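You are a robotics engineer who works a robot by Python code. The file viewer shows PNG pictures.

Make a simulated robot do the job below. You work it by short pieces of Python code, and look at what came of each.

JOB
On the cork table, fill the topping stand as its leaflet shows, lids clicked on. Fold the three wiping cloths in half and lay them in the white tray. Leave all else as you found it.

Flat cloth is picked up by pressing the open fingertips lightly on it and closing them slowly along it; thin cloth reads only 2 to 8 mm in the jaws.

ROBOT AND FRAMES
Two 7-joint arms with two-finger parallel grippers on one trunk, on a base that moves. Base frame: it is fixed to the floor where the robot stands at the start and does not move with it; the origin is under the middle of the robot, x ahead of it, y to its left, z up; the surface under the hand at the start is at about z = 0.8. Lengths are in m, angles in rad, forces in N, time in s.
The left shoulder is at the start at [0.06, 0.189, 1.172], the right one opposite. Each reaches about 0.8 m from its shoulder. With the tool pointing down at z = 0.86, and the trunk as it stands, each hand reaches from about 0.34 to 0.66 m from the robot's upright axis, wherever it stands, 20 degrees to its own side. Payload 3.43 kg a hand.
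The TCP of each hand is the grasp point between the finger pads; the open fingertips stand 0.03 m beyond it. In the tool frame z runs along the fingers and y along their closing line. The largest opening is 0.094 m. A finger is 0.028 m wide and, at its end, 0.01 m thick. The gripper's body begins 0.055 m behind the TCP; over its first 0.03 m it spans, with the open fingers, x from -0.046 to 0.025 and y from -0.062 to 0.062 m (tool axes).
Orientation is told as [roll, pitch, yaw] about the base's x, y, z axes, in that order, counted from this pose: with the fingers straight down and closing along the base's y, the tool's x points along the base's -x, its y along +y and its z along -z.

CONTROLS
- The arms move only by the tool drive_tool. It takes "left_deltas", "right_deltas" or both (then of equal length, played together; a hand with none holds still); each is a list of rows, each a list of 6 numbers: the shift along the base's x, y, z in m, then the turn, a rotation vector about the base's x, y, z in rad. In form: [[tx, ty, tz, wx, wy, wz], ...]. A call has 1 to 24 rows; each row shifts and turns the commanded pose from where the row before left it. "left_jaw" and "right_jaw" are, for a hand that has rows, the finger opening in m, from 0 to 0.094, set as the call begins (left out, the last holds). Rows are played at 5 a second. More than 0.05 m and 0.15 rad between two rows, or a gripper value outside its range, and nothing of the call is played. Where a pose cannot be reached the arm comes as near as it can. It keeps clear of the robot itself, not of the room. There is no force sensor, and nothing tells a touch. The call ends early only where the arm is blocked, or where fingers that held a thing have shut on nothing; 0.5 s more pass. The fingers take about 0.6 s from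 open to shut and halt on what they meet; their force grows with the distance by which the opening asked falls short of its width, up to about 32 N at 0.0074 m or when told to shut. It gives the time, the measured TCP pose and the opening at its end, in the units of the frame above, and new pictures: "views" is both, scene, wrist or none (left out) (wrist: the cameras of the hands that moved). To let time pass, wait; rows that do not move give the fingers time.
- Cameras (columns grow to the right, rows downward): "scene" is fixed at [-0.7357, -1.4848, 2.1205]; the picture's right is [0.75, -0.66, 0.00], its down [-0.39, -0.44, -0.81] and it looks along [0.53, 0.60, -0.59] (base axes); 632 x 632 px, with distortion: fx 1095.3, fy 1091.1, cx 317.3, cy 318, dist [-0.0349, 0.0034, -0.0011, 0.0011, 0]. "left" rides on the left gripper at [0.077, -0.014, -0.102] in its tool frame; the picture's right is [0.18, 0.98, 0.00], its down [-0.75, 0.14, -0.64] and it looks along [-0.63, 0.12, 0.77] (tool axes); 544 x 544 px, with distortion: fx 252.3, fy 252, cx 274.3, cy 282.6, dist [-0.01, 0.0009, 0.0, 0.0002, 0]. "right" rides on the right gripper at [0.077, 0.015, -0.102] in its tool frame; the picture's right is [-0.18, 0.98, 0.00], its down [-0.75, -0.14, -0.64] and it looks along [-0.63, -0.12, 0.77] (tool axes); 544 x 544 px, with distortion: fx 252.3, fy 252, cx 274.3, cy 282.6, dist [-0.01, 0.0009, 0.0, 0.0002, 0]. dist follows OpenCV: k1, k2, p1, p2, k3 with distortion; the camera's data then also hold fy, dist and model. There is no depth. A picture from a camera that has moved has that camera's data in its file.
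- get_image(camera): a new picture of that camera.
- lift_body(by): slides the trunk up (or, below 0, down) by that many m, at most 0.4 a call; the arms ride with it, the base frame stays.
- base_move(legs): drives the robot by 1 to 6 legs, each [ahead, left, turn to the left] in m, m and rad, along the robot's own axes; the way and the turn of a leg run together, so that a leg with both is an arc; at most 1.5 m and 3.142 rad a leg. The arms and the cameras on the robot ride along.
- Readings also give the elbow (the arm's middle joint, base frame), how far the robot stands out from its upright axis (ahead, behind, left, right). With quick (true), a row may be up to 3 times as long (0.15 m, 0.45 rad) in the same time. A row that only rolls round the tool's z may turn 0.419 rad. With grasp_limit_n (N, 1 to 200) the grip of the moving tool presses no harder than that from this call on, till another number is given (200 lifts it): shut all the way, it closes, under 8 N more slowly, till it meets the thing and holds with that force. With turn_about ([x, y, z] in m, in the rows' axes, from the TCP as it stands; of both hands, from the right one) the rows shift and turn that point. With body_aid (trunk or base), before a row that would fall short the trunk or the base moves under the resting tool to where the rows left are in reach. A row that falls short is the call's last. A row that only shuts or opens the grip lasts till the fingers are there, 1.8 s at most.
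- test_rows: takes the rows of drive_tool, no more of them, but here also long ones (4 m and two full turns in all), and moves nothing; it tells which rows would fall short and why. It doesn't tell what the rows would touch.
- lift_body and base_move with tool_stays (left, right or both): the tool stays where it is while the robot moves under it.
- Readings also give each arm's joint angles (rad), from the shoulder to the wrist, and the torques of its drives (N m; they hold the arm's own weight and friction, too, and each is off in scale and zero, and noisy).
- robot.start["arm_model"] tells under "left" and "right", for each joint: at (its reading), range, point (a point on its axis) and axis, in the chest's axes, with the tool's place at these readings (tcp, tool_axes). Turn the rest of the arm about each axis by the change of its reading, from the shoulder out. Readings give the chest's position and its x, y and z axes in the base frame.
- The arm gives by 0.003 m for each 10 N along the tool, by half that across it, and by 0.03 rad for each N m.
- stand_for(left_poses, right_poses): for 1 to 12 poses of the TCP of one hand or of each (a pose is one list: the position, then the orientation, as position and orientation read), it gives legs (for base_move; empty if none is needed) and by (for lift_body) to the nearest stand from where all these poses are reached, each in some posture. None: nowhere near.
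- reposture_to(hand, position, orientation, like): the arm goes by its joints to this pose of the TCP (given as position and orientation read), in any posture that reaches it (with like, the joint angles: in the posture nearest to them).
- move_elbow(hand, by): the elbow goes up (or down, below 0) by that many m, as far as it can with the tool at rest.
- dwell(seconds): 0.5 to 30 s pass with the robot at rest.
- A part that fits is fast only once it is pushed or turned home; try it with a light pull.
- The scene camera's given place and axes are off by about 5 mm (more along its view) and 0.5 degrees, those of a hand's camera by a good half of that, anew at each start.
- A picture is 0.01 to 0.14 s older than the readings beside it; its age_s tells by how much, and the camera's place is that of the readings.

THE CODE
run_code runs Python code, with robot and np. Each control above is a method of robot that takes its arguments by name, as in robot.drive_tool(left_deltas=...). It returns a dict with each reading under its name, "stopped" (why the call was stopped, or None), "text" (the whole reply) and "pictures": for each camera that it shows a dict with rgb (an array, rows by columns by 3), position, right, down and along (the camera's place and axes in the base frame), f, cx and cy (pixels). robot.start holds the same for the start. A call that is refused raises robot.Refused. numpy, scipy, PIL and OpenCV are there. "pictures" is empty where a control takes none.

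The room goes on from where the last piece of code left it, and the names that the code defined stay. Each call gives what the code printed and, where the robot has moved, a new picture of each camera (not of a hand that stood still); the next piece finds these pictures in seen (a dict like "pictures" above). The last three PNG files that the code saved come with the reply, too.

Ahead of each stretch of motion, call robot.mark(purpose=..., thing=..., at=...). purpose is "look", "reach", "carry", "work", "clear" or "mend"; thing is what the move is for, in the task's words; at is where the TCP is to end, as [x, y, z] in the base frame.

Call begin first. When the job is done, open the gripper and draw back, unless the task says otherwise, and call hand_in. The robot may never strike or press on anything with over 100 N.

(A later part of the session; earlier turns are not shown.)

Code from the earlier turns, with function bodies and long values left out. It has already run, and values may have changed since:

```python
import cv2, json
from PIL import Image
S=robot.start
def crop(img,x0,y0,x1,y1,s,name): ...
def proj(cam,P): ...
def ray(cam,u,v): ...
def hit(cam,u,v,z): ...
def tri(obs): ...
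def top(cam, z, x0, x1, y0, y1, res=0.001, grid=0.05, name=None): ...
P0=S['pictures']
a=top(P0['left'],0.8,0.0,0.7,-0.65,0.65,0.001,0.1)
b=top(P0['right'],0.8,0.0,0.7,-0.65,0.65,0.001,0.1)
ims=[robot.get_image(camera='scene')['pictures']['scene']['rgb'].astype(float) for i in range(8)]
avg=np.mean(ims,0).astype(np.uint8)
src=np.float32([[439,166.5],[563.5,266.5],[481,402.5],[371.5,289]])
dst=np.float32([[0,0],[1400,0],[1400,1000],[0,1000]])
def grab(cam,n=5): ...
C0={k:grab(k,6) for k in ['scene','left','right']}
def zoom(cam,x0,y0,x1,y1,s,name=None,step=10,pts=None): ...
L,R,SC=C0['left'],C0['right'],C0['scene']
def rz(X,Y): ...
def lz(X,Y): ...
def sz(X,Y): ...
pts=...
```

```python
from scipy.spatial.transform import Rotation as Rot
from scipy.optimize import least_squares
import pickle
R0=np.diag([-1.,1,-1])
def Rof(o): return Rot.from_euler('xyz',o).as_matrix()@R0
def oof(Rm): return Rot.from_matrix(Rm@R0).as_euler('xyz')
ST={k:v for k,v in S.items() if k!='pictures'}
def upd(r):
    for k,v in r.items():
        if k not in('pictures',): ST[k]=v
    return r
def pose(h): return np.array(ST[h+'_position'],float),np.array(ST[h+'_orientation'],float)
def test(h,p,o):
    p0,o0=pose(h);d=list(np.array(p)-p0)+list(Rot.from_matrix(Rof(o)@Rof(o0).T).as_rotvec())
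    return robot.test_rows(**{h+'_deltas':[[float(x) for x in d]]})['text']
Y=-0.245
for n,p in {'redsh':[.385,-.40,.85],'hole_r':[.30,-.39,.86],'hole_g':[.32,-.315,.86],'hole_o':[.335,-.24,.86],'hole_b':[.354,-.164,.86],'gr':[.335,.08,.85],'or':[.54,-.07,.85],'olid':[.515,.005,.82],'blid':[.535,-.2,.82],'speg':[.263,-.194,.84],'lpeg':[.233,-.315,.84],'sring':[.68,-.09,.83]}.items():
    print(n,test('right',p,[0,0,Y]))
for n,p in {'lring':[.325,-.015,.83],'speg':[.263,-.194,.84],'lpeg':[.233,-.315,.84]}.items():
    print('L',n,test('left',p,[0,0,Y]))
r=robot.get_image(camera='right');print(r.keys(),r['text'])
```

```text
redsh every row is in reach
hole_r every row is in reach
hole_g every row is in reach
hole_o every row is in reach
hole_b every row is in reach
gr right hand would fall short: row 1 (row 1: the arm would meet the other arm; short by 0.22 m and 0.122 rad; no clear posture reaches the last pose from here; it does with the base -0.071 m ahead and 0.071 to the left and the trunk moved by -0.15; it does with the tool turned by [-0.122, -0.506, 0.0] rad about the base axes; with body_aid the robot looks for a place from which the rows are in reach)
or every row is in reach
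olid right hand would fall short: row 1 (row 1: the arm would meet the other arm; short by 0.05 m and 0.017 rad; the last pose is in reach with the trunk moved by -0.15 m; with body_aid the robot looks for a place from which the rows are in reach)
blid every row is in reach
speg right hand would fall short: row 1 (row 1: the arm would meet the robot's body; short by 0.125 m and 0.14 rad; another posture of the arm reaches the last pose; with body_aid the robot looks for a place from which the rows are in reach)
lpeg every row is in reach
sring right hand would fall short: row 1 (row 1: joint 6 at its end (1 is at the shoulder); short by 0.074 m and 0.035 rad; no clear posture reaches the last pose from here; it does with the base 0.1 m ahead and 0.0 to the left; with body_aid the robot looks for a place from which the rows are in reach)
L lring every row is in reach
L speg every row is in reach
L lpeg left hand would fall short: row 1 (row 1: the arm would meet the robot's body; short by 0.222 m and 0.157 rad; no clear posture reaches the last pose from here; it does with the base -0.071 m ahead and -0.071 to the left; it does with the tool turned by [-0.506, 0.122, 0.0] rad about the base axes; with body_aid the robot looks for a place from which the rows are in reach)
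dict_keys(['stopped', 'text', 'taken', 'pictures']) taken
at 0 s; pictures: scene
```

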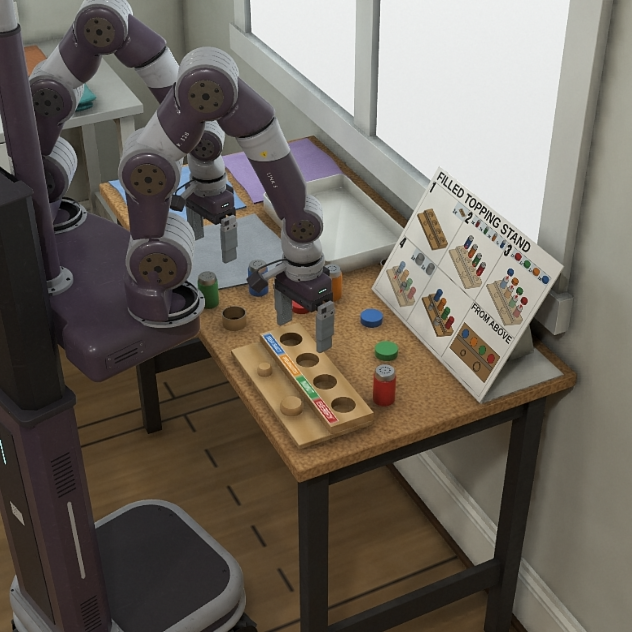

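```python
CMD={h:(pose(h)[0].copy(),Rof(pose(h)[1])) for h in('left','right')}
VIEWS=[]
def keep(h,tag,n=4):
    c=grab(h,n);c['tag']=tag;c['hand']=h
    if h!='scene': c['tp'],c['to']=pose(h);c['gap']=ST[h+'_finger_gap'];c['q']=np.array(ST[h+'_joint angles'])
    c['base']=np.array(ST['robot x, y, heading']);VIEWS.append(c);return c
for h in('left','right'):
    c=C0[h];c['tag']='start';c['hand']=h;c['tp'],c['to']=pose(h);c['gap']=0.094;c['base']=np.array(ST['robot x, y, heading']);VIEWS.append(c)
def dense(p0,Ra,wps,rnd):
    P=[np.array(p0,float)];Rs=[Ra]
    for p,o in wps: P.append(np.array(p,float));Rs.append(Rs[-1] if o is None else (o if np.shape(o)==(3,3) else Rof(o)))
    R_=Rot.from_matrix(np.array(Rs));X=np.hstack([np.array(P),(R_*R_[0].inv()).as_rotvec()*0.33])
    out=[X[0]]
    for i in range(1,len(X)-1):
        a=X[i-1]-X[i];b=X[i+1]-X[i];la=np.linalg.norm(a);lb=np.linalg.norm(b)
        if la<1e-6 or lb<1e-6: out.append(X[i]);continue
        r=min(rnd,la*.5,lb*.5);A=X[i]+a/la*r;B=X[i]+b/lb*r
        for t in np.linspace(0,1,9): out.append((1-t)**2*A+2*t*(1-t)*X[i]+t*t*B)
    out.append(X[-1]);out=np.array(out)
    d=np.diff(out,axis=0);s=np.r_[0,np.cumsum(np.maximum(np.linalg.norm(d[:,:3],axis=1),np.linalg.norm(d[:,3:],axis=1))+1e-9)]
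    return out,s
def prof(n):
    w=np.ones(n)
    if n>=3: w[0]=.6;w[-1]=.45
    if n>=6: w[-2]=.8
    return np.r_[0,np.cumsum(w)]/w.sum()
def plan(paths,v=0.04,rnd=0.03,n=None):
    D={h:dense(*CMD[h],w,rnd) for h,w in paths.items()}
    Lm=max(s[-1] for _,s in D.values())
    if n is None:
        n=1
        while np.diff(prof(n)).max()*Lm>v: n+=1
    res={}
    for h,(X,s) in D.items():
        t=prof(n)*s[-1];Xi=np.stack([np.interp(t,s,X[:,k]) for k in range(6)],1)
        Ri=Rot.from_rotvec(Xi[:,3:]/0.33)*Rot.from_matrix(CMD[h][1])
        res[h]=np.hstack([np.diff(Xi[:,:3],axis=0),(Ri[1:]*Ri[:-1].inv()).as_rotvec()])
    return res
def resync(h): CMD[h]=(pose(h)[0].copy(),Rof(pose(h)[1]))
def play(rows,jaw=None,**kw):
    n=len(next(iter(rows.values())));ok=True
    for i in range(0,n,24):
        a={h+'_deltas':np.asarray(r)[i:i+24].tolist() for h,r in rows.items()}
        for h,j in (jaw or {}).items(): a[h+'_jaw']=float(j)
        r=upd(robot.drive_tool(**a,**kw))
        for h,rr in rows.items():
            p,Rm=CMD[h]
            for d in np.asarray(rr)[i:i+24]: p=p+d[:3];Rm=Rot.from_rotvec(d[3:]).as_matrix()@Rm
            CMD[h]=(p,Rm)
        if r['stopped'] or 'short' in r['text']:
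            print('!!',r['stopped'],r['text']);ok=False
            for h in rows: resync(h)
            break
    for h in rows:
        p,o=pose(h);print(h,'t=%.1f'%ST['clock'],p.round(4),o.round(3),'gap',ST[h+'_finger_gap'],'err mm',((p-CMD[h][0])*1000).round(1),'tq',ST[h+'_joint torques'])
    return ok
def go(paths,jaw=None,v=0.04,rnd=0.03,n=None,**kw): return play(plan(paths,v,rnd,n),jaw,**kw)
def chk(paths,v=0.04,rnd=0.03):
    rows=plan(paths,v,rnd);n=len(next(iter(rows.values())))
    if n>24: rows=plan(paths,v,rnd,24)
    return robot.test_rows(**{h+'_deltas':r.tolist() for h,r in rows.items()})['text']
def grip(h,j,n=1,**kw): return play({h:np.zeros((n,6))},{h:j},**kw)
def mark(p,t,at): robot.mark(purpose=p,thing=t,at=[float(x) for x in at])
OY=[0,0,Y]
pa={'right':[([.385,-.40,.935],OY)],'left':[([.40,.28,1.04],OY)]}
print(chk(pa))
mark('reach','red shaker',[.385,-.40,.935])
go(pa,{'right':0.07})
vr=keep('right','over red');vl=keep('left','aside');vs=keep('scene','s1')
print(ST['text'])
```

```text
every row is in reach
right t=3.0 [ 0.3842 -0.3986  0.9357] [-0.004 -0.002 -0.241] gap 0.07 err mm [-0.8  1.4  0.7] tq [0.3, -12.99, -7.55, -3.29, -0.08, 0.0, 0.02]
left t=3.0 [0.401  0.2809 1.0401] [-0.002 -0.002 -0.242] gap 0.094 err mm [1.  0.9 0.1] tq [0.95, -11.69, -8.23, -4.27, -0.07, -0.18, 0.08]
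clock: 3.0
left_position: [0.401, 0.2809, 1.0401]
left_orientation: [-0.002, -0.002, -0.242]
left_finger_gap: 0.094
left_joint angles: [0.267, 0.335, 0.192, 1.974, 0.003, 0.639, -0.515]
left_joint torques: [0.95, -11.69, -8.23, -4.27, -0.07, -0.18, 0.08]
left_elbow: [0.2161, 0.2321, 1.442]
right_position: [0.3842, -0.3986, 0.9357]
right_orientation: [-0.004, -0.002, -0.241]
right_finger_gap: 0.07
right_joint angles: [0.574, 0.567, 0.386, 1.737, -0.005, 0.449, -0.33]
right_joint torques: [0.3, -12.99, -7.55, -3.29, -0.08, 0.0, 0.02]
right_elbow: [0.2571, -0.317, 1.37]
left joints allow a turn about the tool's z of: [2.443, -3.491]
right joints allow a turn about the tool's z of: [3.316, -2.618]
trunk travel left (down, up): [-0.744, 0.246]
robot x, y, heading: [-0.0025, -0.0002, 0.003]
stands out: [0.45, 0.23, 0.34, 0.45]
chest position: [0.0016, -0.0002, 1.1719]
chest axes: [[1.0, 0.0, -0.0015], [0.0, 1.0, 0.0004], [0.0015, -0.0004, 1.0]]
at 3 s; pictures: scene, right, left
```

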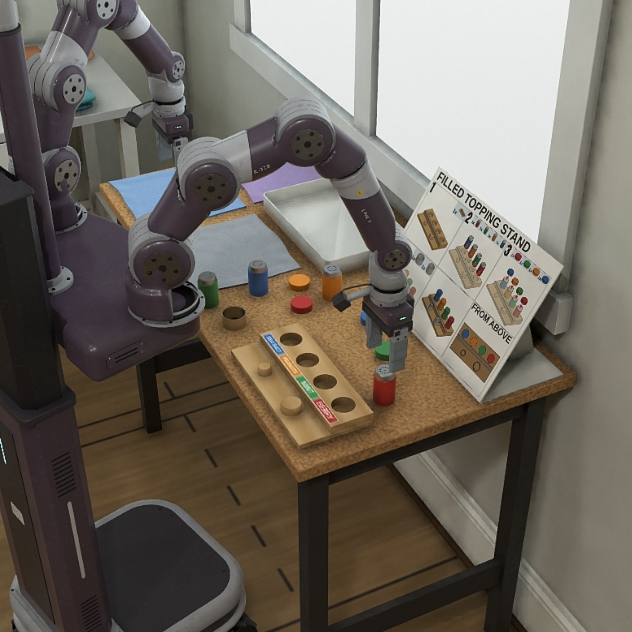

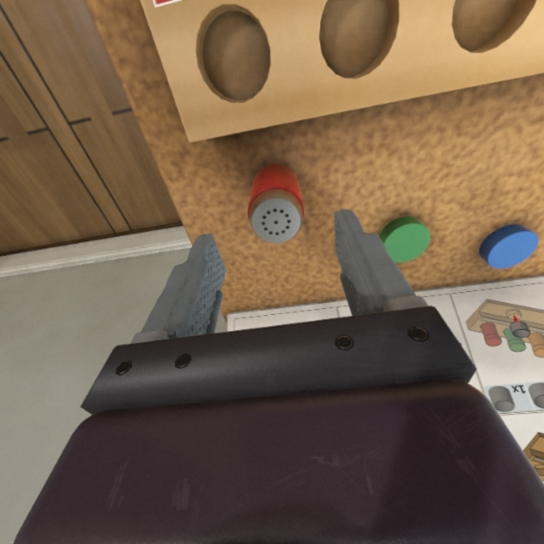

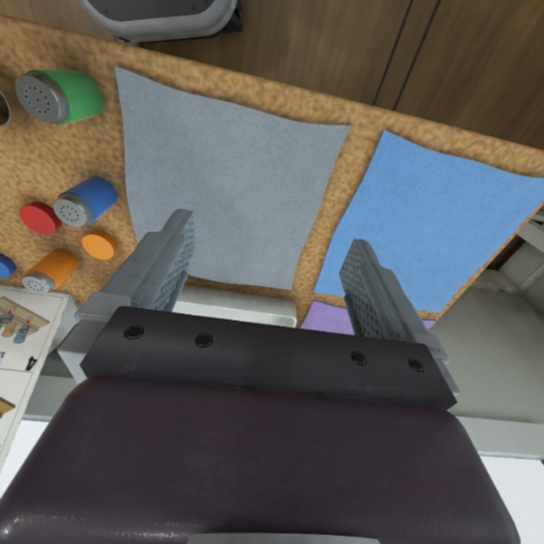

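```python
def camR(c): 
    M=np.stack([c['right'],c['down'],c['along']],1);U,_,Vt=np.linalg.svd(M);return U@Vt
for c in VIEWS:
    if c['hand']!='scene':
        Rt=Rof(c['to']);print(c['hand'],(Rt.T@(c['position']-c['tp'])).round(4),(Rt.T@camR(c)).round(4).T.tolist())
ZT=0.79
def ortho(c,z,x0,x1,y0,y1,res):
    xs=x1-np.arange(int((x1-x0)/res))*res;ys=y1-np.arange(int((y1-y0)/res))*res
    Yg,Xg=np.meshgrid(ys,xs);P=np.stack([Xg,Yg,np.full_like(Xg,z)],-1)
    uv=proj(c,P).astype(np.float32)
    im=cv2.remap(c['rgb'],uv[...,0],uv[...,1],cv2.INTER_CUBIC)
    ok=(uv[...,0]>2)&(uv[...,0]<541)&(uv[...,1]>2)&(uv[...,1]<541)&((P-c['position'])@c['along']>0.02)
    return im,ok,P
a=top(vr,ZT,0.2,0.65,-0.55,0.0,0.0007,0.05);b=top(R,ZT,0.2,0.65,-0.55,0.0,0.0007,0.05)
Image.fromarray(np.hstack([a,b])).save('a.png')
zoom(vr,170,0,450,330,4,'b.png',20)
top(vl,ZT,0.2,0.85,-0.3,0.8,0.0008,0.05,'c.png');
```

```text
left [ 0.0769 -0.0144 -0.102 ] [[0.1836, 0.983, -0.0012], [-0.7536, 0.14, -0.6422], [-0.6312, 0.1188, 0.7665]]
right [ 0.0785  0.014  -0.1015] [[-0.1842, 0.9829, -0.0005], [-0.7538, -0.1416, -0.6417], [-0.6308, -0.1178, 0.767]]
right [ 0.0783  0.0134 -0.1012] [[-0.1849, 0.9827, -0.0022], [-0.7541, -0.1433, -0.6409], [-0.6302, -0.1169, 0.7676]]
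left [ 0.0769 -0.0142 -0.1016] [[0.1824, 0.9832, -0.0021], [-0.7543, 0.1385, -0.6417], [-0.6307, 0.1186, 0.7669]]
at 3 s; pictures: a.png, b.png, c.png
```

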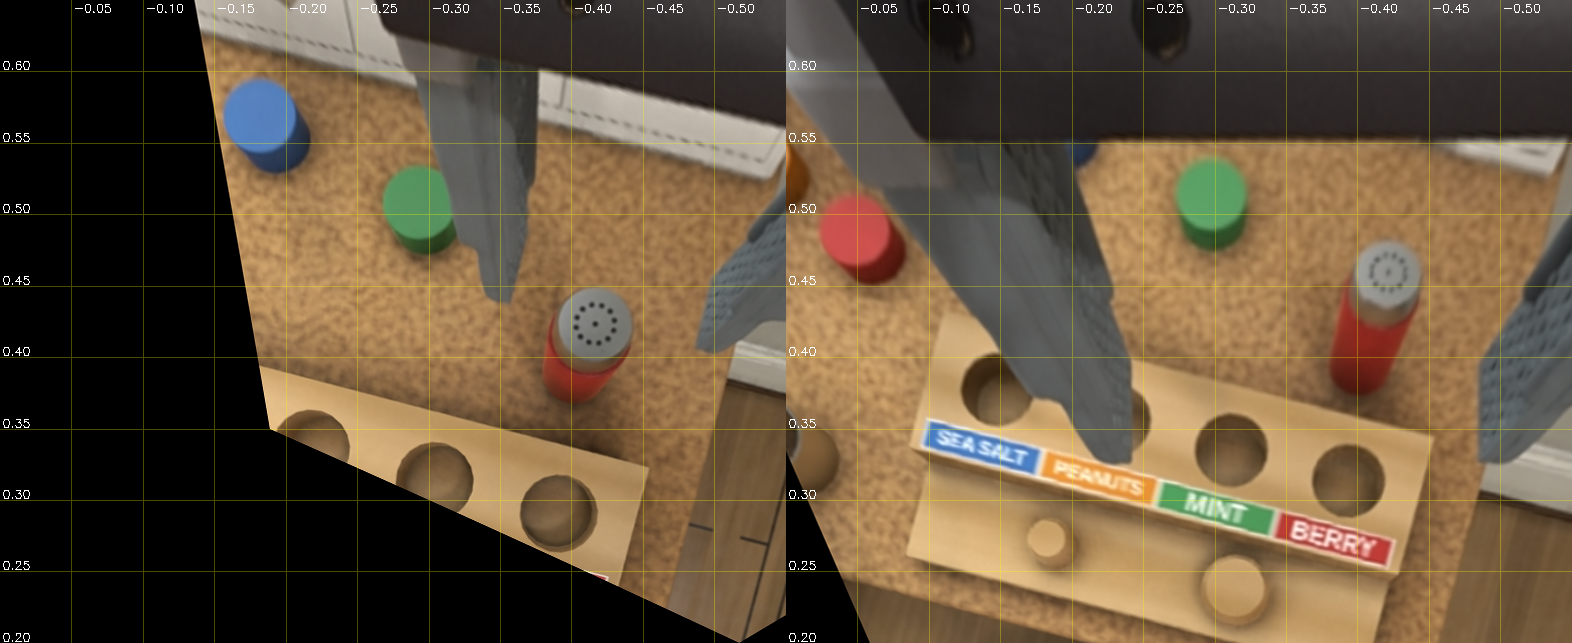

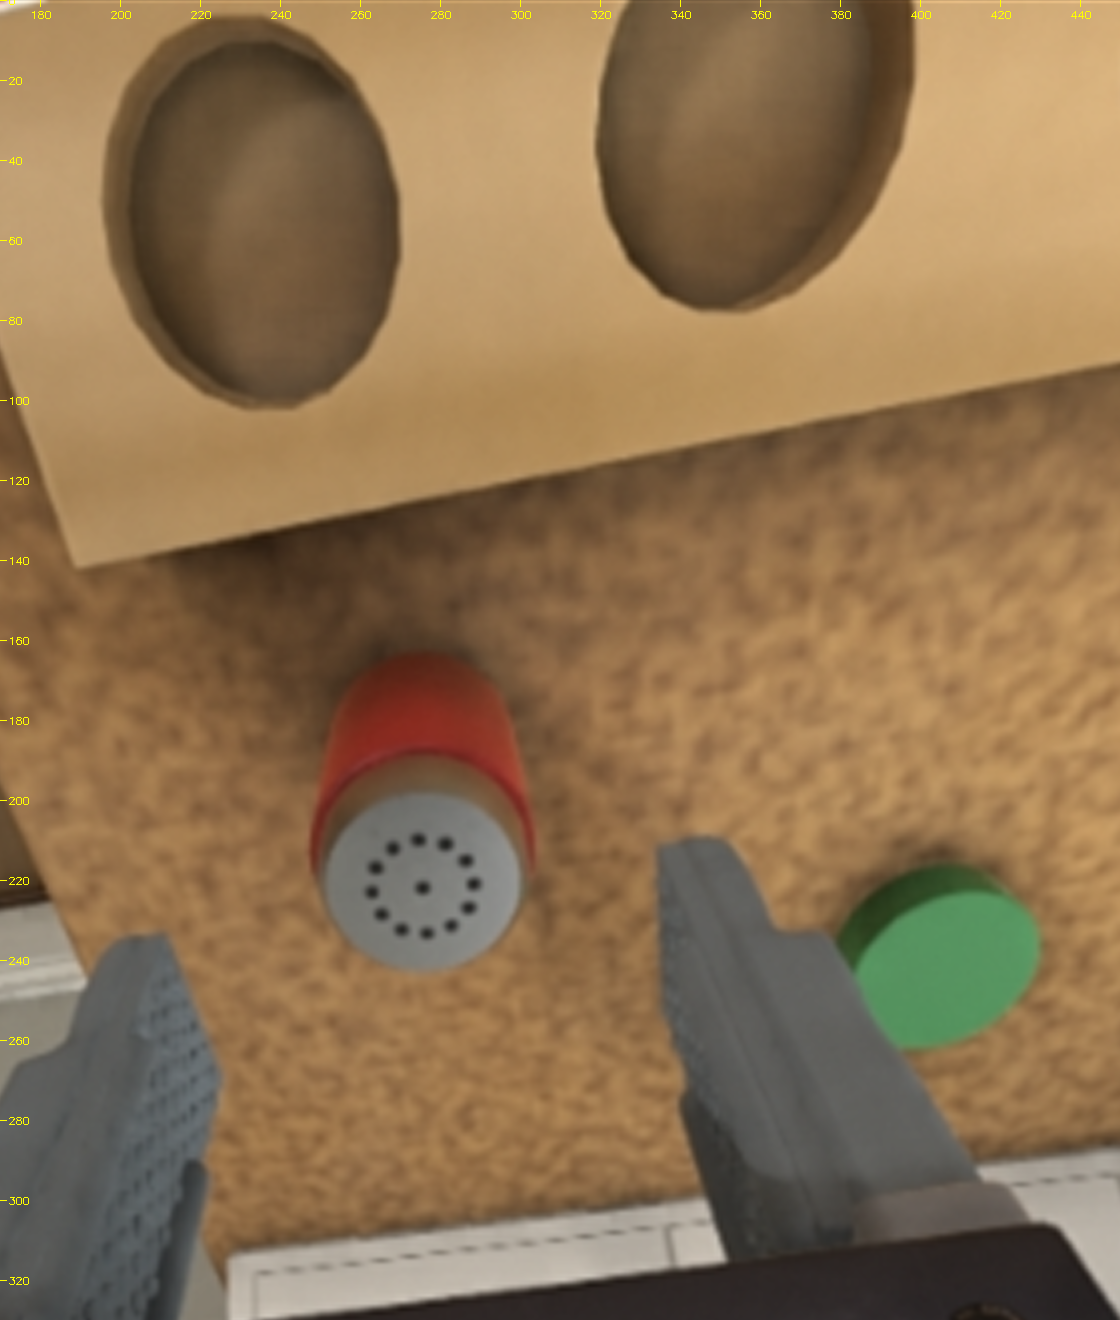

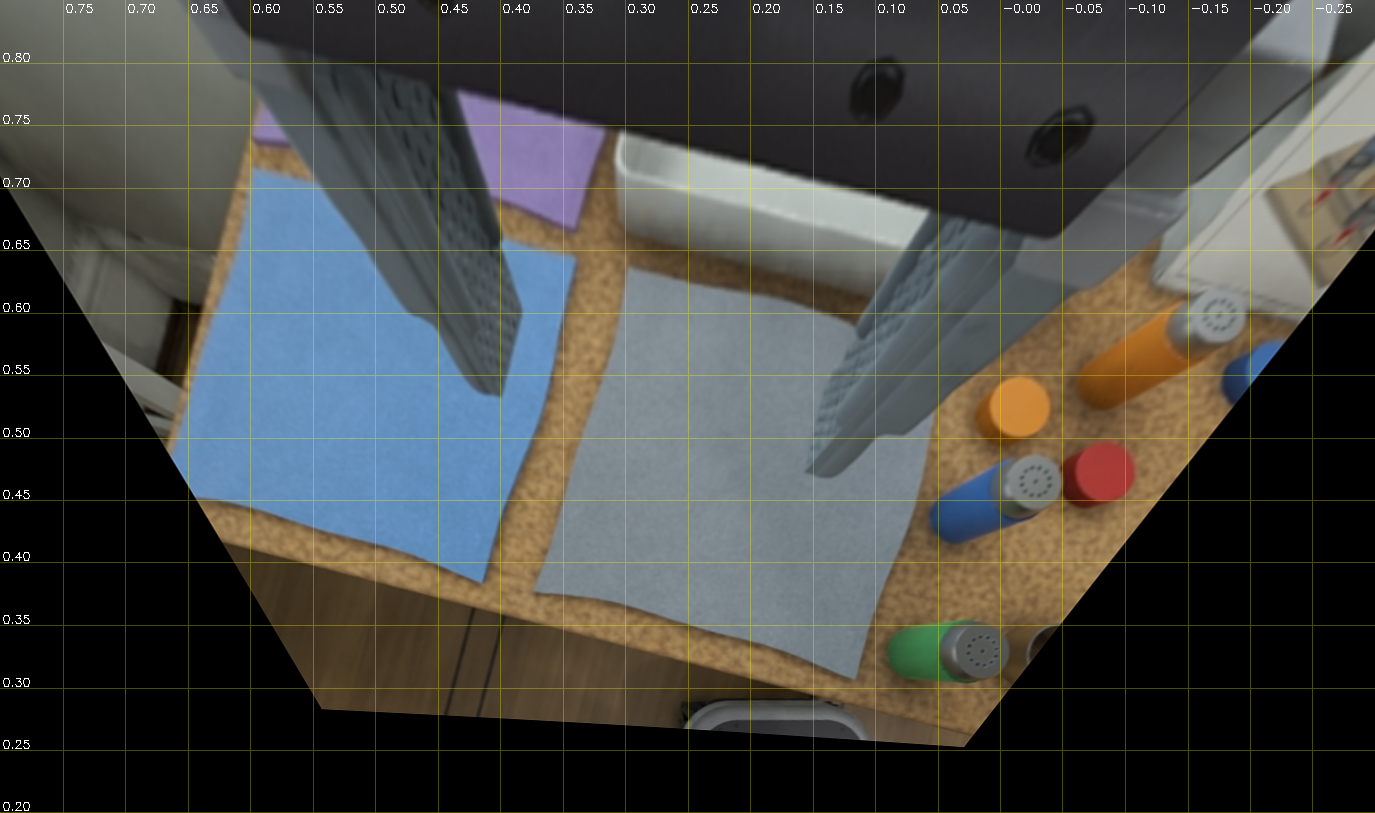

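```python
from scipy import ndimage as ndi
HE={'left':np.zeros(6),'right':np.zeros(6)}   # camera-frame correction (t, rotvec)
def corr(c,he=None,dv=None):
    he=HE[c['hand']] if he is None else he
    dv=c.get('dv',np.zeros(6)) if dv is None else dv
    Rc=camR(c);p=c['position']+Rc@he[:3]+dv[:3];Rn=Rot.from_rotvec(dv[3:]).as_matrix()@Rc@Rot.from_rotvec(he[3:]).as_matrix()
    d=dict(c);d.update(position=p,right=Rn[:,0],down=Rn[:,1],along=Rn[:,2]);return d
def norm_pts(c,uv):
    K=np.array([[c['f'],0,c['cx']],[0,c['fy'],c['cy']],[0,0,1]])
    x=cv2.undistortPoints(np.asarray(uv,float).reshape(-1,1,2),K,np.array(c['dist'],float)).reshape(-1,2)
    return np.c_[x,np.ones(len(x))]
def hitn(c,n,z):
    d=n@np.stack([c['right'],c['down'],c['along']]);return c['position']+d*((z-c['position'][2])/d[:,2])[:,None]
BOX=(0.1,1.0,-0.55,0.7);RES=0.001
def prep(c):
    cc=corr(c);im,ok,P=ortho(cc,ZT,*BOX,RES)
    f=im.astype(np.float32);g=np.log(f.mean(2)+5)
    hp=cv2.GaussianBlur(g,(0,0),1.2)-cv2.GaussianBlur(g,(0,0),5)
    hsv=cv2.cvtColor(cv2.GaussianBlur(im,(0,0),1),cv2.COLOR_RGB2HSV)
    m=ok&(hsv[...,0]>=10)&(hsv[...,0]<=21)&(hsv[...,1]>85)&(hsv[...,1]<175)&(hsv[...,2]>60)&(np.abs(hp)<0.13)
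    # inside table only
    u=P[...,0]*np.cos(-.247)+P[...,1]*np.sin(-.247);w=-P[...,0]*np.sin(-.247)+P[...,1]*np.cos(-.247)
    m&=(u>0.255)&(w>-0.385)&(w<0.72)
    m&=~((u<0.44)&(w>-0.345)&(w<-0.015))
    m=ndi.binary_erosion(m,iterations=3)
    return cc,hp,m,P
def match(a,b,srch=14,hw=11,step=12):
    ca,ha,ma,P=a;cb,hb,mb,_=b
    fa=cv2.blur(ma.astype(np.float32),(2*hw+1,2*hw+1))>0.97;fb=cv2.blur(mb.astype(np.float32),(2*hw+1,2*hw+1))>0.9
    out=[];H,W=ha.shape;e=hw+srch+1
    for i in range(e,H-e,step):
        for j in np.arange(e,W-e,step)[(fa&fb)[i,e:W-e:step]] if (fa[i]&fb[i]).any() else []:
            t=ha[i-hw:i+hw+1,j-hw:j+hw+1]
            if t.std()<0.008: continue
            s=cv2.matchTemplate(hb[i-hw-srch:i+hw+srch+1,j-hw-srch:j+hw+srch+1],t,cv2.TM_CCOEFF_NORMED)
            k,l=np.unravel_index(s.argmax(),s.shape)
            if s[k,l]<0.7 or min(k,l)==0 or max(k,l)==2*srch: continue
            dk=.5*(s[k-1,l]-s[k+1,l])/(s[k-1,l]-2*s[k,l]+s[k+1,l]);dl=.5*(s[k,l-1]-s[k,l+1])/(s[k,l-1]-2*s[k,l]+s[k,l+1])
            pa=P[i,j];pb=pa-np.array([k+dk-srch,l+dl-srch,0])*RES
            out.append(np.r_[pa,pb])
    if len(out)<4: return None
    out=np.array(out);d=out[:,3:5]-out[:,:2]
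    A=np.c_[out[:,:2]-out[:,:2].mean(0),np.ones(len(out))];g=np.linalg.norm(d-np.median(d,0),axis=1)<0.006
    if g.sum()<4: return None
    out=out[g]
    return norm_pts(ca,proj(ca,out[:,:3])),norm_pts(cb,proj(cb,out[:,3:]))
PREP={};MATCH={}
def update_matches(redo=False,maxn=40):
    if redo: PREP.clear();MATCH.clear()
    ids=[i for i,c in enumerate(VIEWS) if c['hand']!='scene' and not c.get('skip')]
    for i in ids:
        if i not in PREP: PREP[i]=prep(VIEWS[i])
    for i in ids:
        for j in ids:
            if i<j and (i,j) not in MATCH:
                m=match(PREP[i],PREP[j]) if (PREP[i][2]&PREP[j][2]).sum()>1500 else None
                if m is not None and len(m[0])>maxn:
                    k=np.random.RandomState(0).choice(len(m[0]),maxn,replace=False);m=(m[0][k],m[1][k])
                MATCH[i,j]=m
update_matches()
print({k:(len(v[0]) if v else 0) for k,v in MATCH.items()})
EXTRA=[]
def BA(verbose=True):
    global ZT
    ids=[i for i,c in enumerate(VIEWS) if c['hand']!='scene' and not c.get('skip')]
    x0=np.r_[ZT,HE['left'],HE['right'],np.zeros(6),np.concatenate([VIEWS[i].get('dv',np.zeros(6)) for i in ids])]
    def f(x,parts=False):
        he={'left':x[1:7],'right':x[7:13]};dv={i:x[19+6*k:25+6*k] for k,i in enumerate(ids)}
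        cs={i:corr(VIEWS[i],he[VIEWS[i]['hand']],dv[i]) for i in ids};r=[]
        for (i,j),m in MATCH.items():
            if m is None or i not in cs or j not in cs: continue
            e=(hitn(cs[i],m[0],x[0])-hitn(cs[j],m[1],x[0]))[:,:2]/0.0005
            nn=np.linalg.norm(e,axis=1,keepdims=True);r.append((e/np.sqrt(np.sqrt(1+nn**2/2))).ravel())
        r=np.concatenate(r)
        pr=[he[h]/np.r_[[.002]*3,[.004]*3] for h in he]+[x[13:19]/np.r_[[.002]*3,[.003]*3]]
        for i in ids:
            off=x[13:19]*(1 if VIEWS[i]['hand']=='left' else 0)
            pr.append((dv[i]-off)/np.r_[[.001]*3,[.0025]*3])
        for fn in EXTRA: pr.append(fn(he,cs,x[0]))
        if parts: return r,pr
        return np.r_[r,np.concatenate(pr)]
    s=least_squares(f,x0,x_scale=0.001,max_nfev=15);x=s.x
    ZT=x[0];HE['left']=x[1:7];HE['right']=x[7:13]
    for k,i in enumerate(ids): VIEWS[i]['dv']=x[19+6*k:25+6*k]
    r,pr=f(x,True);sd=np.sqrt(np.diag(np.linalg.inv(s.jac.T@s.jac)))
    print('ZT %.4f +- %.4f rms %.2f n %d'%(ZT,sd[0],r.std(),len(r)),'HE mm/mrad',{h:(v*1000).round(1).tolist() for h,v in HE.items()})
    if verbose:
        for i in ids: print(i,VIEWS[i]['hand'],VIEWS[i]['tag'],(VIEWS[i]['dv']*1000).round(1))
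BA();update_matches(True);print({k:(len(v[0]) if v else 0) for k,v in MATCH.items()});BA()
```

```text
{(0, 1): 40, (0, 2): 40, (0, 3): 37, (1, 2): 40, (1, 3): 19, (2, 3): 0}
ZT 0.7998 +- 0.0021 rms 0.26 n 352 HE mm/mrad {'left': [-1.2, 0.1, -2.1, 0.4, -4.8, -2.4], 'right': [1.0, -1.5, 0.9, 1.9, -0.2, 1.0]}
0 left start [-0.9 -2.5  2.2 -6.7 -0.3 -1.2]
1 right start [ 0.6 -0.6  0.1  1.   0.4 -0.7]
2 right over red [-0.5  1.  -0.5 -0.6  0.5  0.4]
3 left aside [-0.3 -1.2  1.6 -2.  -1.9 -0.6]
{(0, 1): 40, (0, 2): 40, (0, 3): 40, (1, 2): 40, (1, 3): 21, (2, 3): 0}
ZT 0.7999 +- 0.0021 rms 0.20 n 362 HE mm/mrad {'left': [-1.0, 0.1, -2.0, 0.7, -5.1, -2.6], 'right': [0.9, -1.5, 0.9, 2.3, 0.6, 0.8]}
0 left start [-1.1 -2.3  2.3 -6.9 -0.3 -1.2]
1 right start [ 0.6 -0.7  0.1  1.   0.2 -0.7]
2 right over red [-0.5  1.  -0.5 -0.4  0.7  0.6]
3 left aside [-0.2 -1.1  1.4 -2.2 -1.3 -0.7]
at 3 s; pictures: none, as the robot has not moved
```

```python
def circ(p,r,th=None):
    th=np.linspace(0,2*np.pi,72,endpoint=False) if th is None else th
    return np.stack([p[0]+r*np.cos(th),p[1]+r*np.sin(th),np.full(len(th),p[2])],1)
def edges(c,p,r,w=0.003,arc=None,ming=4):
    th=np.linspace(0,2*np.pi,72,endpoint=False)
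    if arc is not None:   # degrees, 0 = side facing the camera
        a0=np.arctan2(c['position'][1]-p[1],c['position'][0]-p[0]);th=a0+np.radians(np.concatenate([np.arange(a,b+.1,4) for a,b in np.reshape(arc,(-1,2))]))
    rs=r+np.linspace(-w,w,41)
    P=np.stack([p[0]+rs[None]*np.cos(th)[:,None],p[1]+rs[None]*np.sin(th)[:,None],np.full((len(th),41),p[2])],-1)
    uv=proj(c,P).astype(np.float32)
    im=c['rgb'].astype(np.float32)
    v=np.stack([ndi.map_coordinates(im[...,k],[uv[...,1],uv[...,0]],order=3,mode='nearest') for k in range(3)],-1)
    g=np.linalg.norm(ndi.gaussian_filter1d(v,1.5,axis=1,order=1),axis=2)/np.maximum(np.linalg.norm(np.gradient(uv,axis=1),axis=2),1e-3)
    out=[]
    for i in range(len(th)):
        k=g[i].argmax()
        if 1<k<39 and g[i,k]>ming and uv[i].min()>1 and uv[i].max()<c['rgb'].shape[0]-2: out.append(uv[i,k])
    return np.array(out).reshape(-1,2)
def fitc(cams,p,r,fixz=False,fixr=False,arc=None,ws=(0.004,0.002,0.0015),show=None,name='',quiet=False):
    p=np.array(p,float)
    for w in ws:
        E=[edges(c,p,r,w,arc) for c in cams];N=[norm_pts(c,e) if len(e) else None for c,e in zip(cams,E)]
        z0,r0=p[2],r
        def f(x):
            o=[(np.linalg.norm(hitn(c,n,x[2])[:,:2]-x[:2],axis=1)-x[3])*1000 for c,n in zip(cams,N) if n is not None]
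            return np.r_[np.concatenate(o),(x[2]-z0)*(1e5 if fixz else 20),(x[3]-r0)*(1e5 if fixr else 20)]
        s=least_squares(f,np.r_[p,r],loss='cauchy',f_scale=0.3,x_scale=0.001);p=s.x[:3];r=s.x[3]
    res=f(s.x)[:-2]
    if not quiet: print(name,p.round(4),'dia %.4f'%(2*r),'inl %d/%d'%((abs(res)<0.5).sum(),len(res)),'med %.2f'%np.median(abs(res)))
    if show is not None:
        for c,e in zip(cams,E):
            uv=proj(c,circ(p,r));m=uv.mean(0);h=max(np.ptp(uv,axis=0))*0.8
            im=zoom(c,m[0]-h,m[1]-h,m[0]+h,m[1]+h,150/h,step=0,pts=uv);im=cv2.resize(im,(300,300));cv2.putText(im,name,(3,14),0,0.5,(255,255,0),1);show.append(im)
    return p,r
def sheet(ims,name,n=5):
    ims=list(ims)
    n=min(n,len(ims))
    while len(ims)%n: ims.append(np.zeros_like(ims[0]))
    Image.fromarray(np.vstack([np.hstack(ims[i:i+n]) for i in range(0,len(ims),n)])).save(name)
cL0,cR0,cR1,cL1=[corr(VIEWS[i]) for i in range(4)]
def rz(X,Y): return (cR0,160+X/4,60+Y/4)
def lz(X,Y): return (cL0,X/4,40+Y/4)
def r1(X,Y): return (cR1,170+X/4,Y/4)
print('redtop',tri([rz(376,936),r1(423,888)]))
print('blocks corner',tri([rz(223,732),r1(76,569)]))
print('low corner',tri([rz(1338,289),lz(812,310)]))
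sh=[];G={}
G['hr']=fitc([cR0,cR1],hit(*rz(354,630),.825),.022,name='hr',show=sh)
G['hg']=fitc([cR0,cR1],hit(*rz(589,645),.825),.022,name='hg',show=sh)
G['ho']=fitc([cL0],hit(*lz(291,525),G['hg'][0][2]),.022,fixz=True,name='ho',show=sh)
G['hb']=fitc([cR0,cL0],hit(*rz(1044,671),.825),.022,name='hb',show=sh)
G['sp']=fitc([cR0,cL0],hit(*rz(985,396),.822),.012,name='sp',show=sh,ws=(.002,.0015))
G['lp']=fitc([cR0],hit(*rz(549,362),G['sp'][0][2]),.019,fixz=True,name='lp',show=sh,ws=(.002,.0015))
G['sr']=fitc([cR0,cR1],tri([rz(376,936),r1(423,888)])[0],.017,name='red top',show=sh,ws=(.002,.0015))
G['lg']=fitc([cR0,cR1,cL0],hit(*rz(657,982),.815),.022,name='lg',show=sh)
G['lr']=fitc([cR0,cL0,cL1],hit(*rz(1237,863),.815),.022,name='lr',show=sh)
G['lo']=fitc([cR0,cL0,cL1],hit(*rz(1367,930),.815),.022,name='lo',show=sh)
sheet(sh,'a.png')
```

```text
redtop (array([ 0.384514  , -0.39686543,  0.87154378]), [0.0002, 0.0002])
blocks corner (array([ 0.32003526, -0.43632927,  0.83083872]), [0.0001, 0.0001])
low corner (array([ 0.25441611, -0.09951536,  0.81185135]), [0.0002, 0.0002])
hr [ 0.2934 -0.384   0.8315] dia 0.0445 inl 138/139 med 0.15
hg [ 0.3122 -0.3126  0.8312] dia 0.0445 inl 119/119 med 0.08
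ho [ 0.331  -0.2414  0.8312] dia 0.0445 inl 72/72 med 0.08
hb [ 0.3495 -0.1698  0.8314] dia 0.0444 inl 124/131 med 0.13
sp [ 0.2622 -0.1946  0.8203] dia 0.0236 inl 70/124 med 0.36
lp [ 0.2312 -0.3142  0.8203] dia 0.0368 inl 61/72 med 0.12
red top [ 0.3845 -0.397   0.8711] dia 0.0340 inl 128/144 med 0.15
lg [ 0.4853 -0.2988  0.8148] dia 0.0450 inl 170/215 med 0.22
lr [ 0.4628 -0.0687  0.8149] dia 0.0452 inl 166/216 med 0.23
lo [ 0.5119 -0.0039  0.8148] dia 0.0455 inl 195/216 med 0.15
at 3 s; pictures: a.png
```

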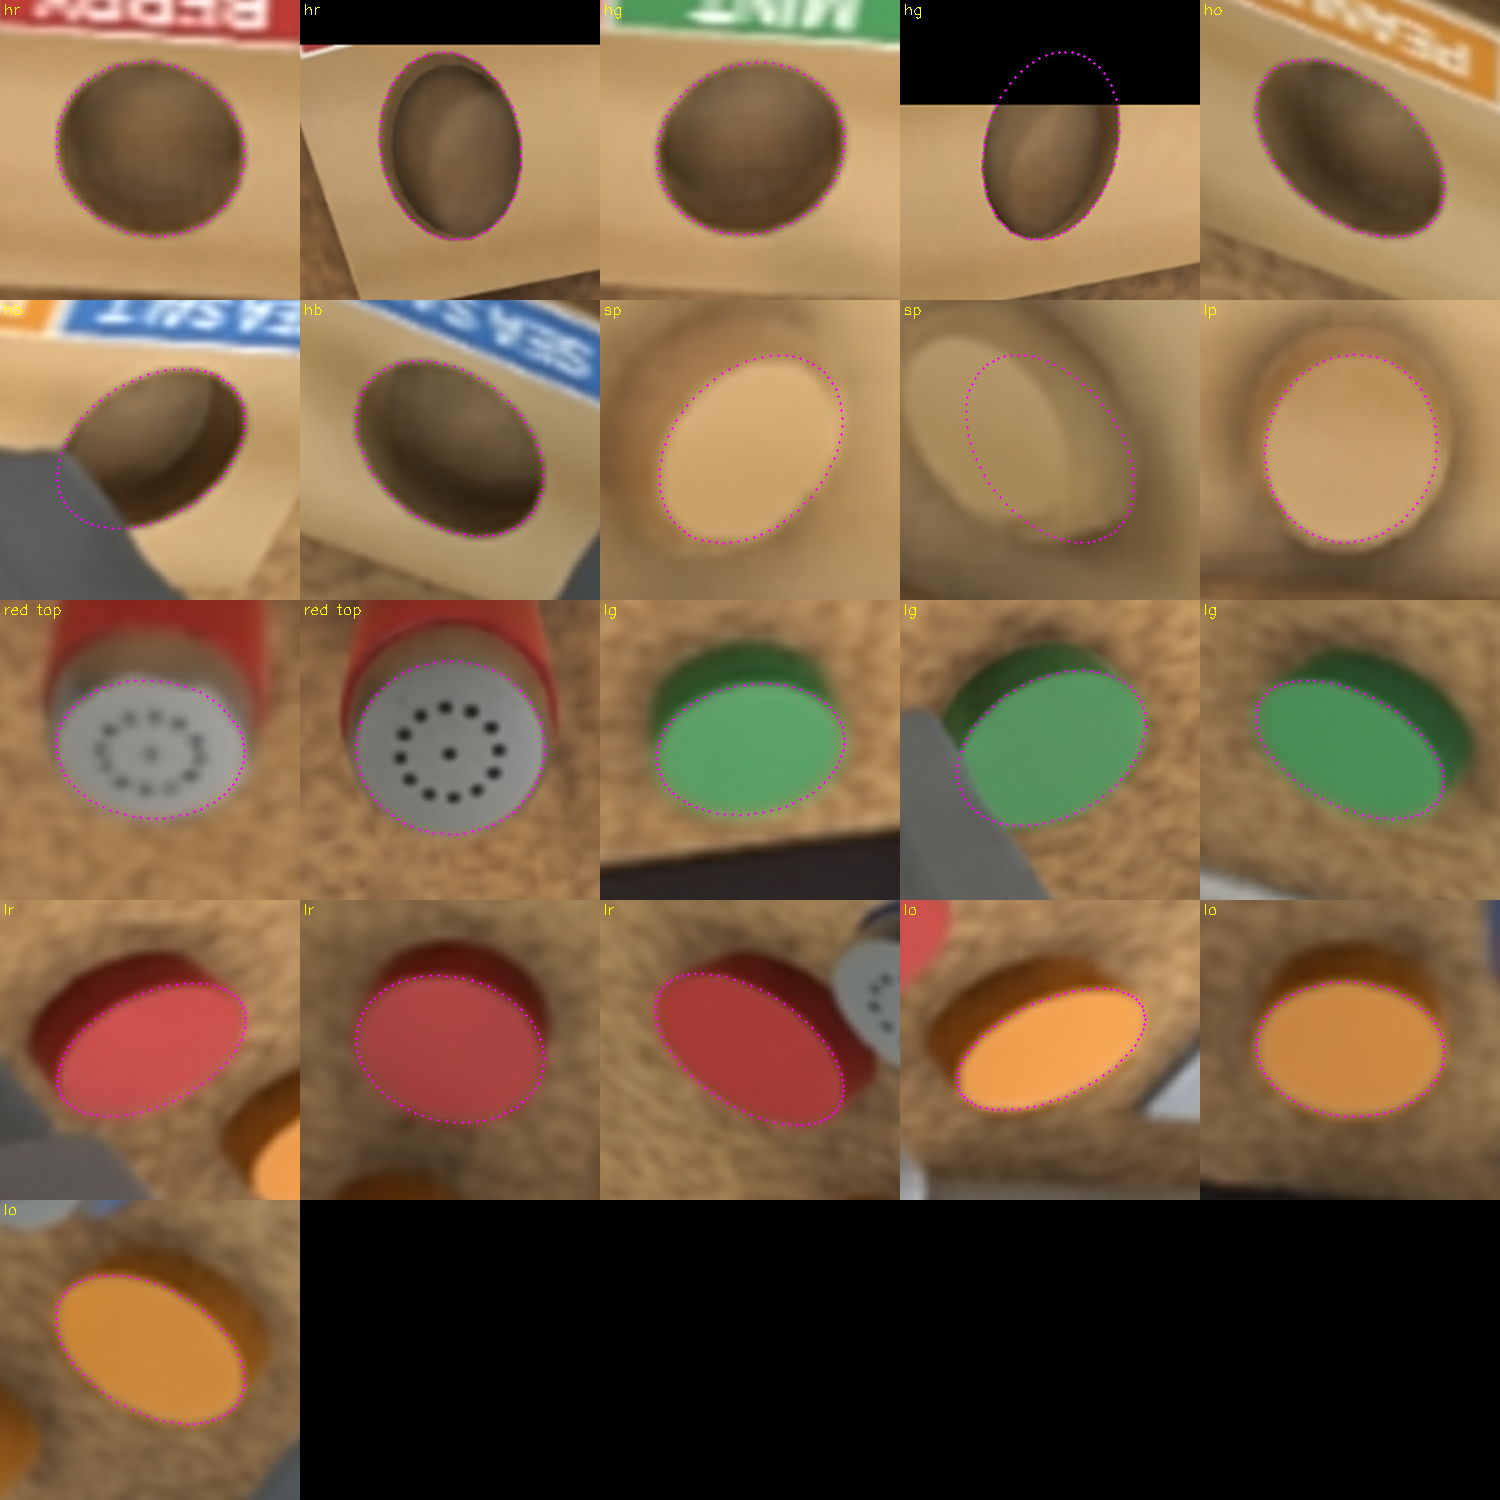

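```python
NOM={}
for h,sg in(('left',-1),('right',1)):
    Rn=np.array([[-0.1840*sg,0.9829,0],[-0.7540,-0.1412*sg,-0.6415],[-0.6306,-0.1181*sg,0.7671]]).T
    U,_,Vt=np.linalg.svd(Rn);NOM[h]=(np.array([0.0773,0.0144*sg,-0.1018]),U@Vt)
def toolcam(c):   # corrected camera in tool frame
    t,Rn=NOM[c['hand']];d=dict(c);d.update(position=t,right=Rn[:,0],down=Rn[:,1],along=Rn[:,2]);return corr(d,dv=np.zeros(6))
def tips(c,a,b,gap):
    tc=toolcam(c);da=ray(tc,*a);db=ray(tc,*b)
    s=np.linalg.lstsq(np.c_[da,-db],[0,gap,0],rcond=None)[0]
    return (tc['position']+da*s[0]).round(4),(tc['position']+db*s[1]).round(4)
print(tips(R,(356.3,208),(193.3,237),.094));print(tips(vr,(334.3,211.5),(211,233.3),.07))
print(tips(L,(353.3,238),(193,211),.094))
a=zoom(vr,180,200,240,330,8,None,10);b=zoom(vr,320,200,400,330,8,None,10)
Image.fromarray(np.hstack([a,b])).save('a.png')
zoom(vs,350,290,430,410,9,'b.png',10);
```

```text
(array([0.0139, 0.0489, 0.0312]), array([ 0.0135, -0.0451,  0.031 ]))
(array([0.015 , 0.0367, 0.0292]), array([ 0.0148, -0.0333,  0.0291]))
(array([0.012 , 0.044 , 0.0296]), array([ 0.0117, -0.05  ,  0.0294]))
at 3 s; pictures: a.png, b.png
```

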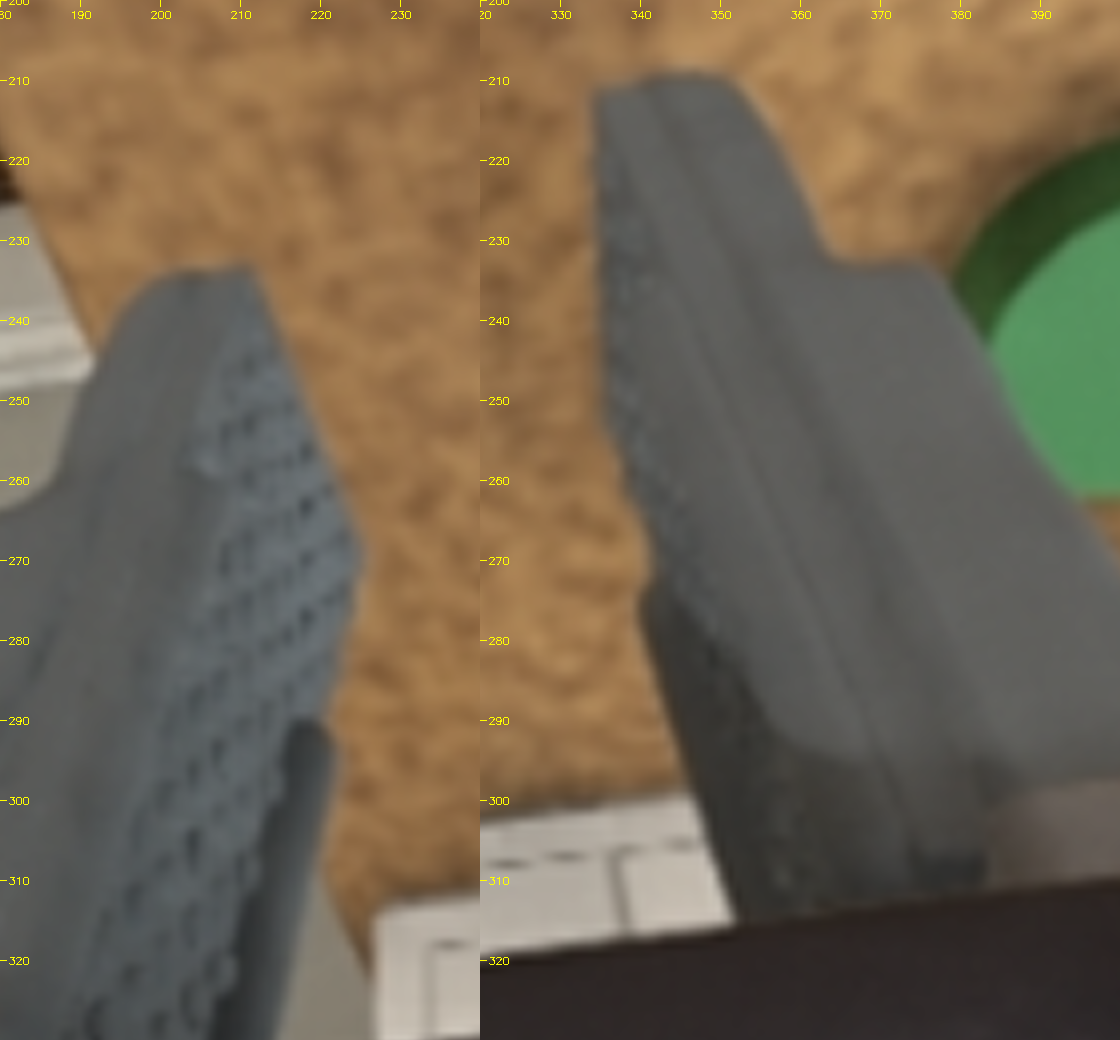

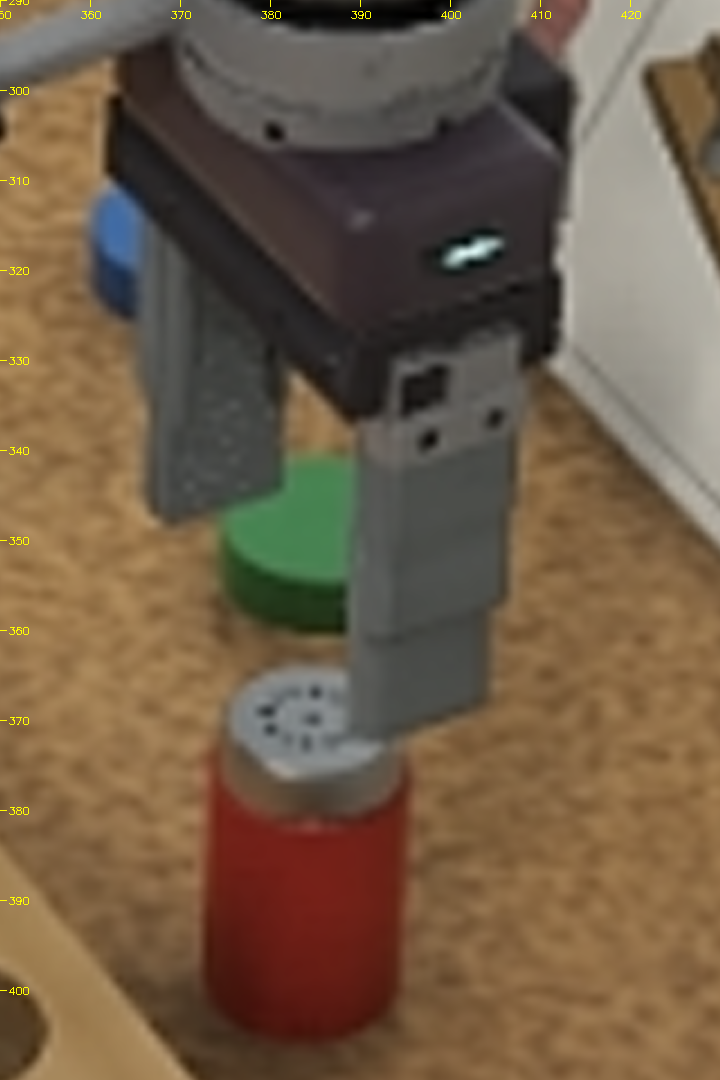

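```python
TIPS=[(R,(356.3,208),(193.3,237),.094),(vr,(334,211.3),(211.3,233),.07),(L,(353.3,238),(193,211),.094)]
TN=[(c['hand'],norm_pts(c,[a,b]),g) for c,a,b,g in TIPS]
def tipres(he,cs,z):
    o=[]
    for h,n,g in TN:
        t,Rn=NOM[h];p=t+Rn@he[h][:3];Rm=Rn@Rot.from_rotvec(he[h][3:]).as_matrix();d=n@Rm.T
        q=p+d*((0.030-p[2])/d[:,2])[:,None]
        o+=[(q[0,1]+q[1,1])/2/0.0003,(q[0,1]-q[1,1]-g)/0.001,(q[:,0].mean()-0.014)/0.001,(q[0,0]-q[1,0])/0.0006]
    return np.array(o)
EXTRA[:]=[tipres];BA()
def refit():
    cL0,cR0,cR1,cL1=[corr(VIEWS[i]) for i in range(4)]
    for k,cs in {'hr':[cR0,cR1],'hg':[cR0,cR1],'hb':[cR0,cL0],'lg':[cR0,cR1,cL0],'lr':[cR0,cL0,cL1],'lo':[cR0,cL0,cL1]}.items(): G[k]=fitc(cs,*G[k],name=k)
    G['ho']=fitc([cL0],np.r_[G['ho'][0][:2],G['hg'][0][2]],G['ho'][1],fixz=True,name='ho')
refit()
cR0,cR1=corr(VIEWS[1]),corr(VIEWS[2])
pr=tri([(cR0,160+376/4,60+936/4),(cR1,170+423/4,888/4)])[0];print(pr)
tgt=np.r_[pr[:2]-VIEWS[2]['dv'][:2],ZT+0.058]
mark('reach','red shaker',tgt)
go({'right':[(tgt,OY)]},v=0.03)
v=keep('right','red before grip')
grip('right',0.0,grasp_limit_n=20)
v2=keep('right','red gripped')
sheet([cv2.resize(zoom(x,170,150,400,340,3,step=20),(690,570)) for x in(v,v2)],'a.png')
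```

```text
ZT 0.7989 +- 0.0016 rms 0.21 n 362 HE mm/mrad {'left': [2.0, -0.9, -2.4, 1.0, -4.3, -1.4], 'right': [-0.7, -0.8, 0.7, 2.4, -0.5, 1.5]}
0 left start [ 0.2 -4.7  3.1 -8.6 -0.9 -1.7]
1 right start [-0.  -0.3  0.3  1.3  0.5 -0.2]
2 right over red [-0.1  1.1 -0.8 -0.2  0.8  0.9]
3 left aside [ 1.  -2.8  2.1 -3.6 -2.1 -1. ]
hr [ 0.2933 -0.3857  0.8308] dia 0.0447 inl 138/139 med 0.15
hg [ 0.3122 -0.3139  0.8305] dia 0.0447 inl 119/119 med 0.09
hb [ 0.3498 -0.1705  0.8306] dia 0.0446 inl 124/131 med 0.14
lg [ 0.4862 -0.3001  0.814 ] dia 0.0452 inl 169/215 med 0.23
lr [ 0.4637 -0.069   0.814 ] dia 0.0454 inl 164/216 med 0.23
lo [ 0.513  -0.0039  0.8139] dia 0.0457 inl 194/216 med 0.15
ho [ 0.3311 -0.2423  0.8305] dia 0.0447 inl 72/72 med 0.08
[ 0.38478862 -0.39861429  0.87102389]
right t=4.1 [ 0.3844 -0.3982  0.8573] [-0.002  0.002 -0.241] gap 0.07 err mm [-0.5  1.5  0.4] tq [0.16, -14.36, -7.07, -2.34, -0.15, -0.05, 0.02]
right t=5.7 [ 0.3848 -0.3985  0.8577] [-0.002  0.003 -0.243] gap 0.0415 err mm [-0.1  1.2  0.8] tq [0.48, -14.29, -6.81, -2.14, -0.07, 0.02, -0.01]
at 6 s; pictures: scene, right, a.png
```

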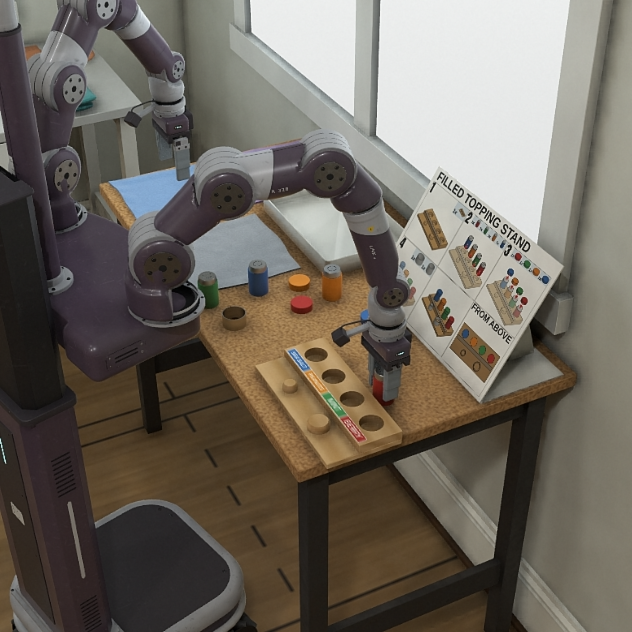

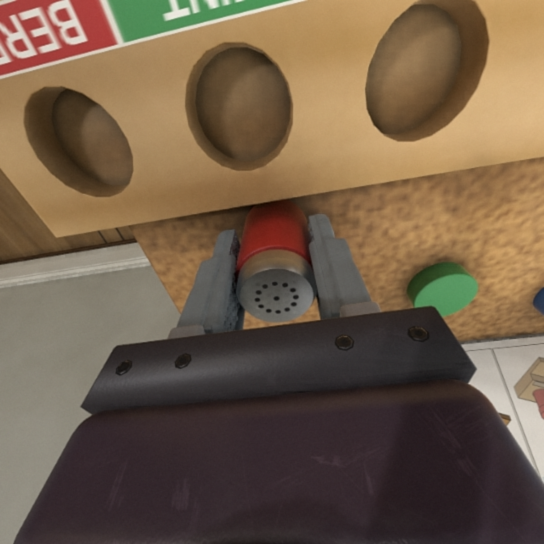

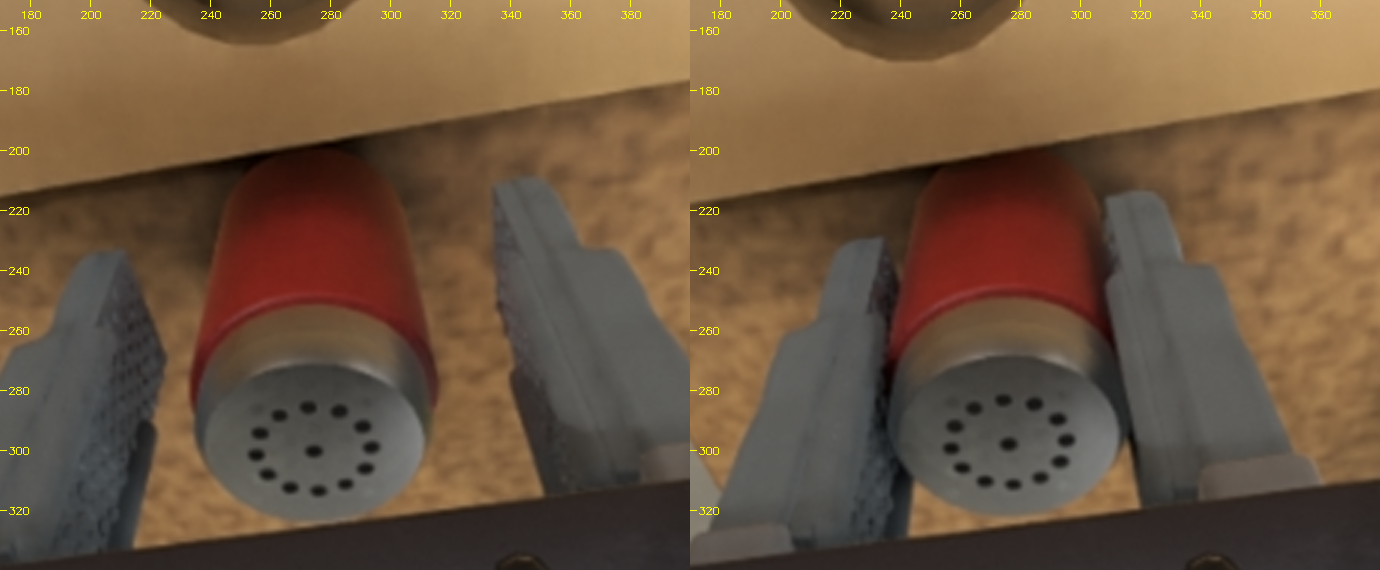

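```python
v3=keep('right','red gripped 2');s3=keep('scene','s3');l3=grab('left')
print(np.abs(v3['rgb'].astype(int)-v2['rgb']).mean(), np.abs(v['rgb'].astype(int)-v2['rgb'])[:150].mean())
a=top(corr(v),.8305,0.2,0.5,-0.58,-0.15,0.0006,0.05);b=top(corr(v3),.8305,0.2,0.5,-0.58,-0.15,0.0006,0.05)
Image.fromarray(np.hstack([a,b])).save('a.png')
Image.fromarray(np.hstack([zoom(vs,220,300,440,500,3.5,None,20),zoom(s3,220,300,440,500,3.5,None,20)])).save('b.png')
```

```text
1.3414533322520183 22.061654411764707
at 6 s; pictures: a.png, b.png
```

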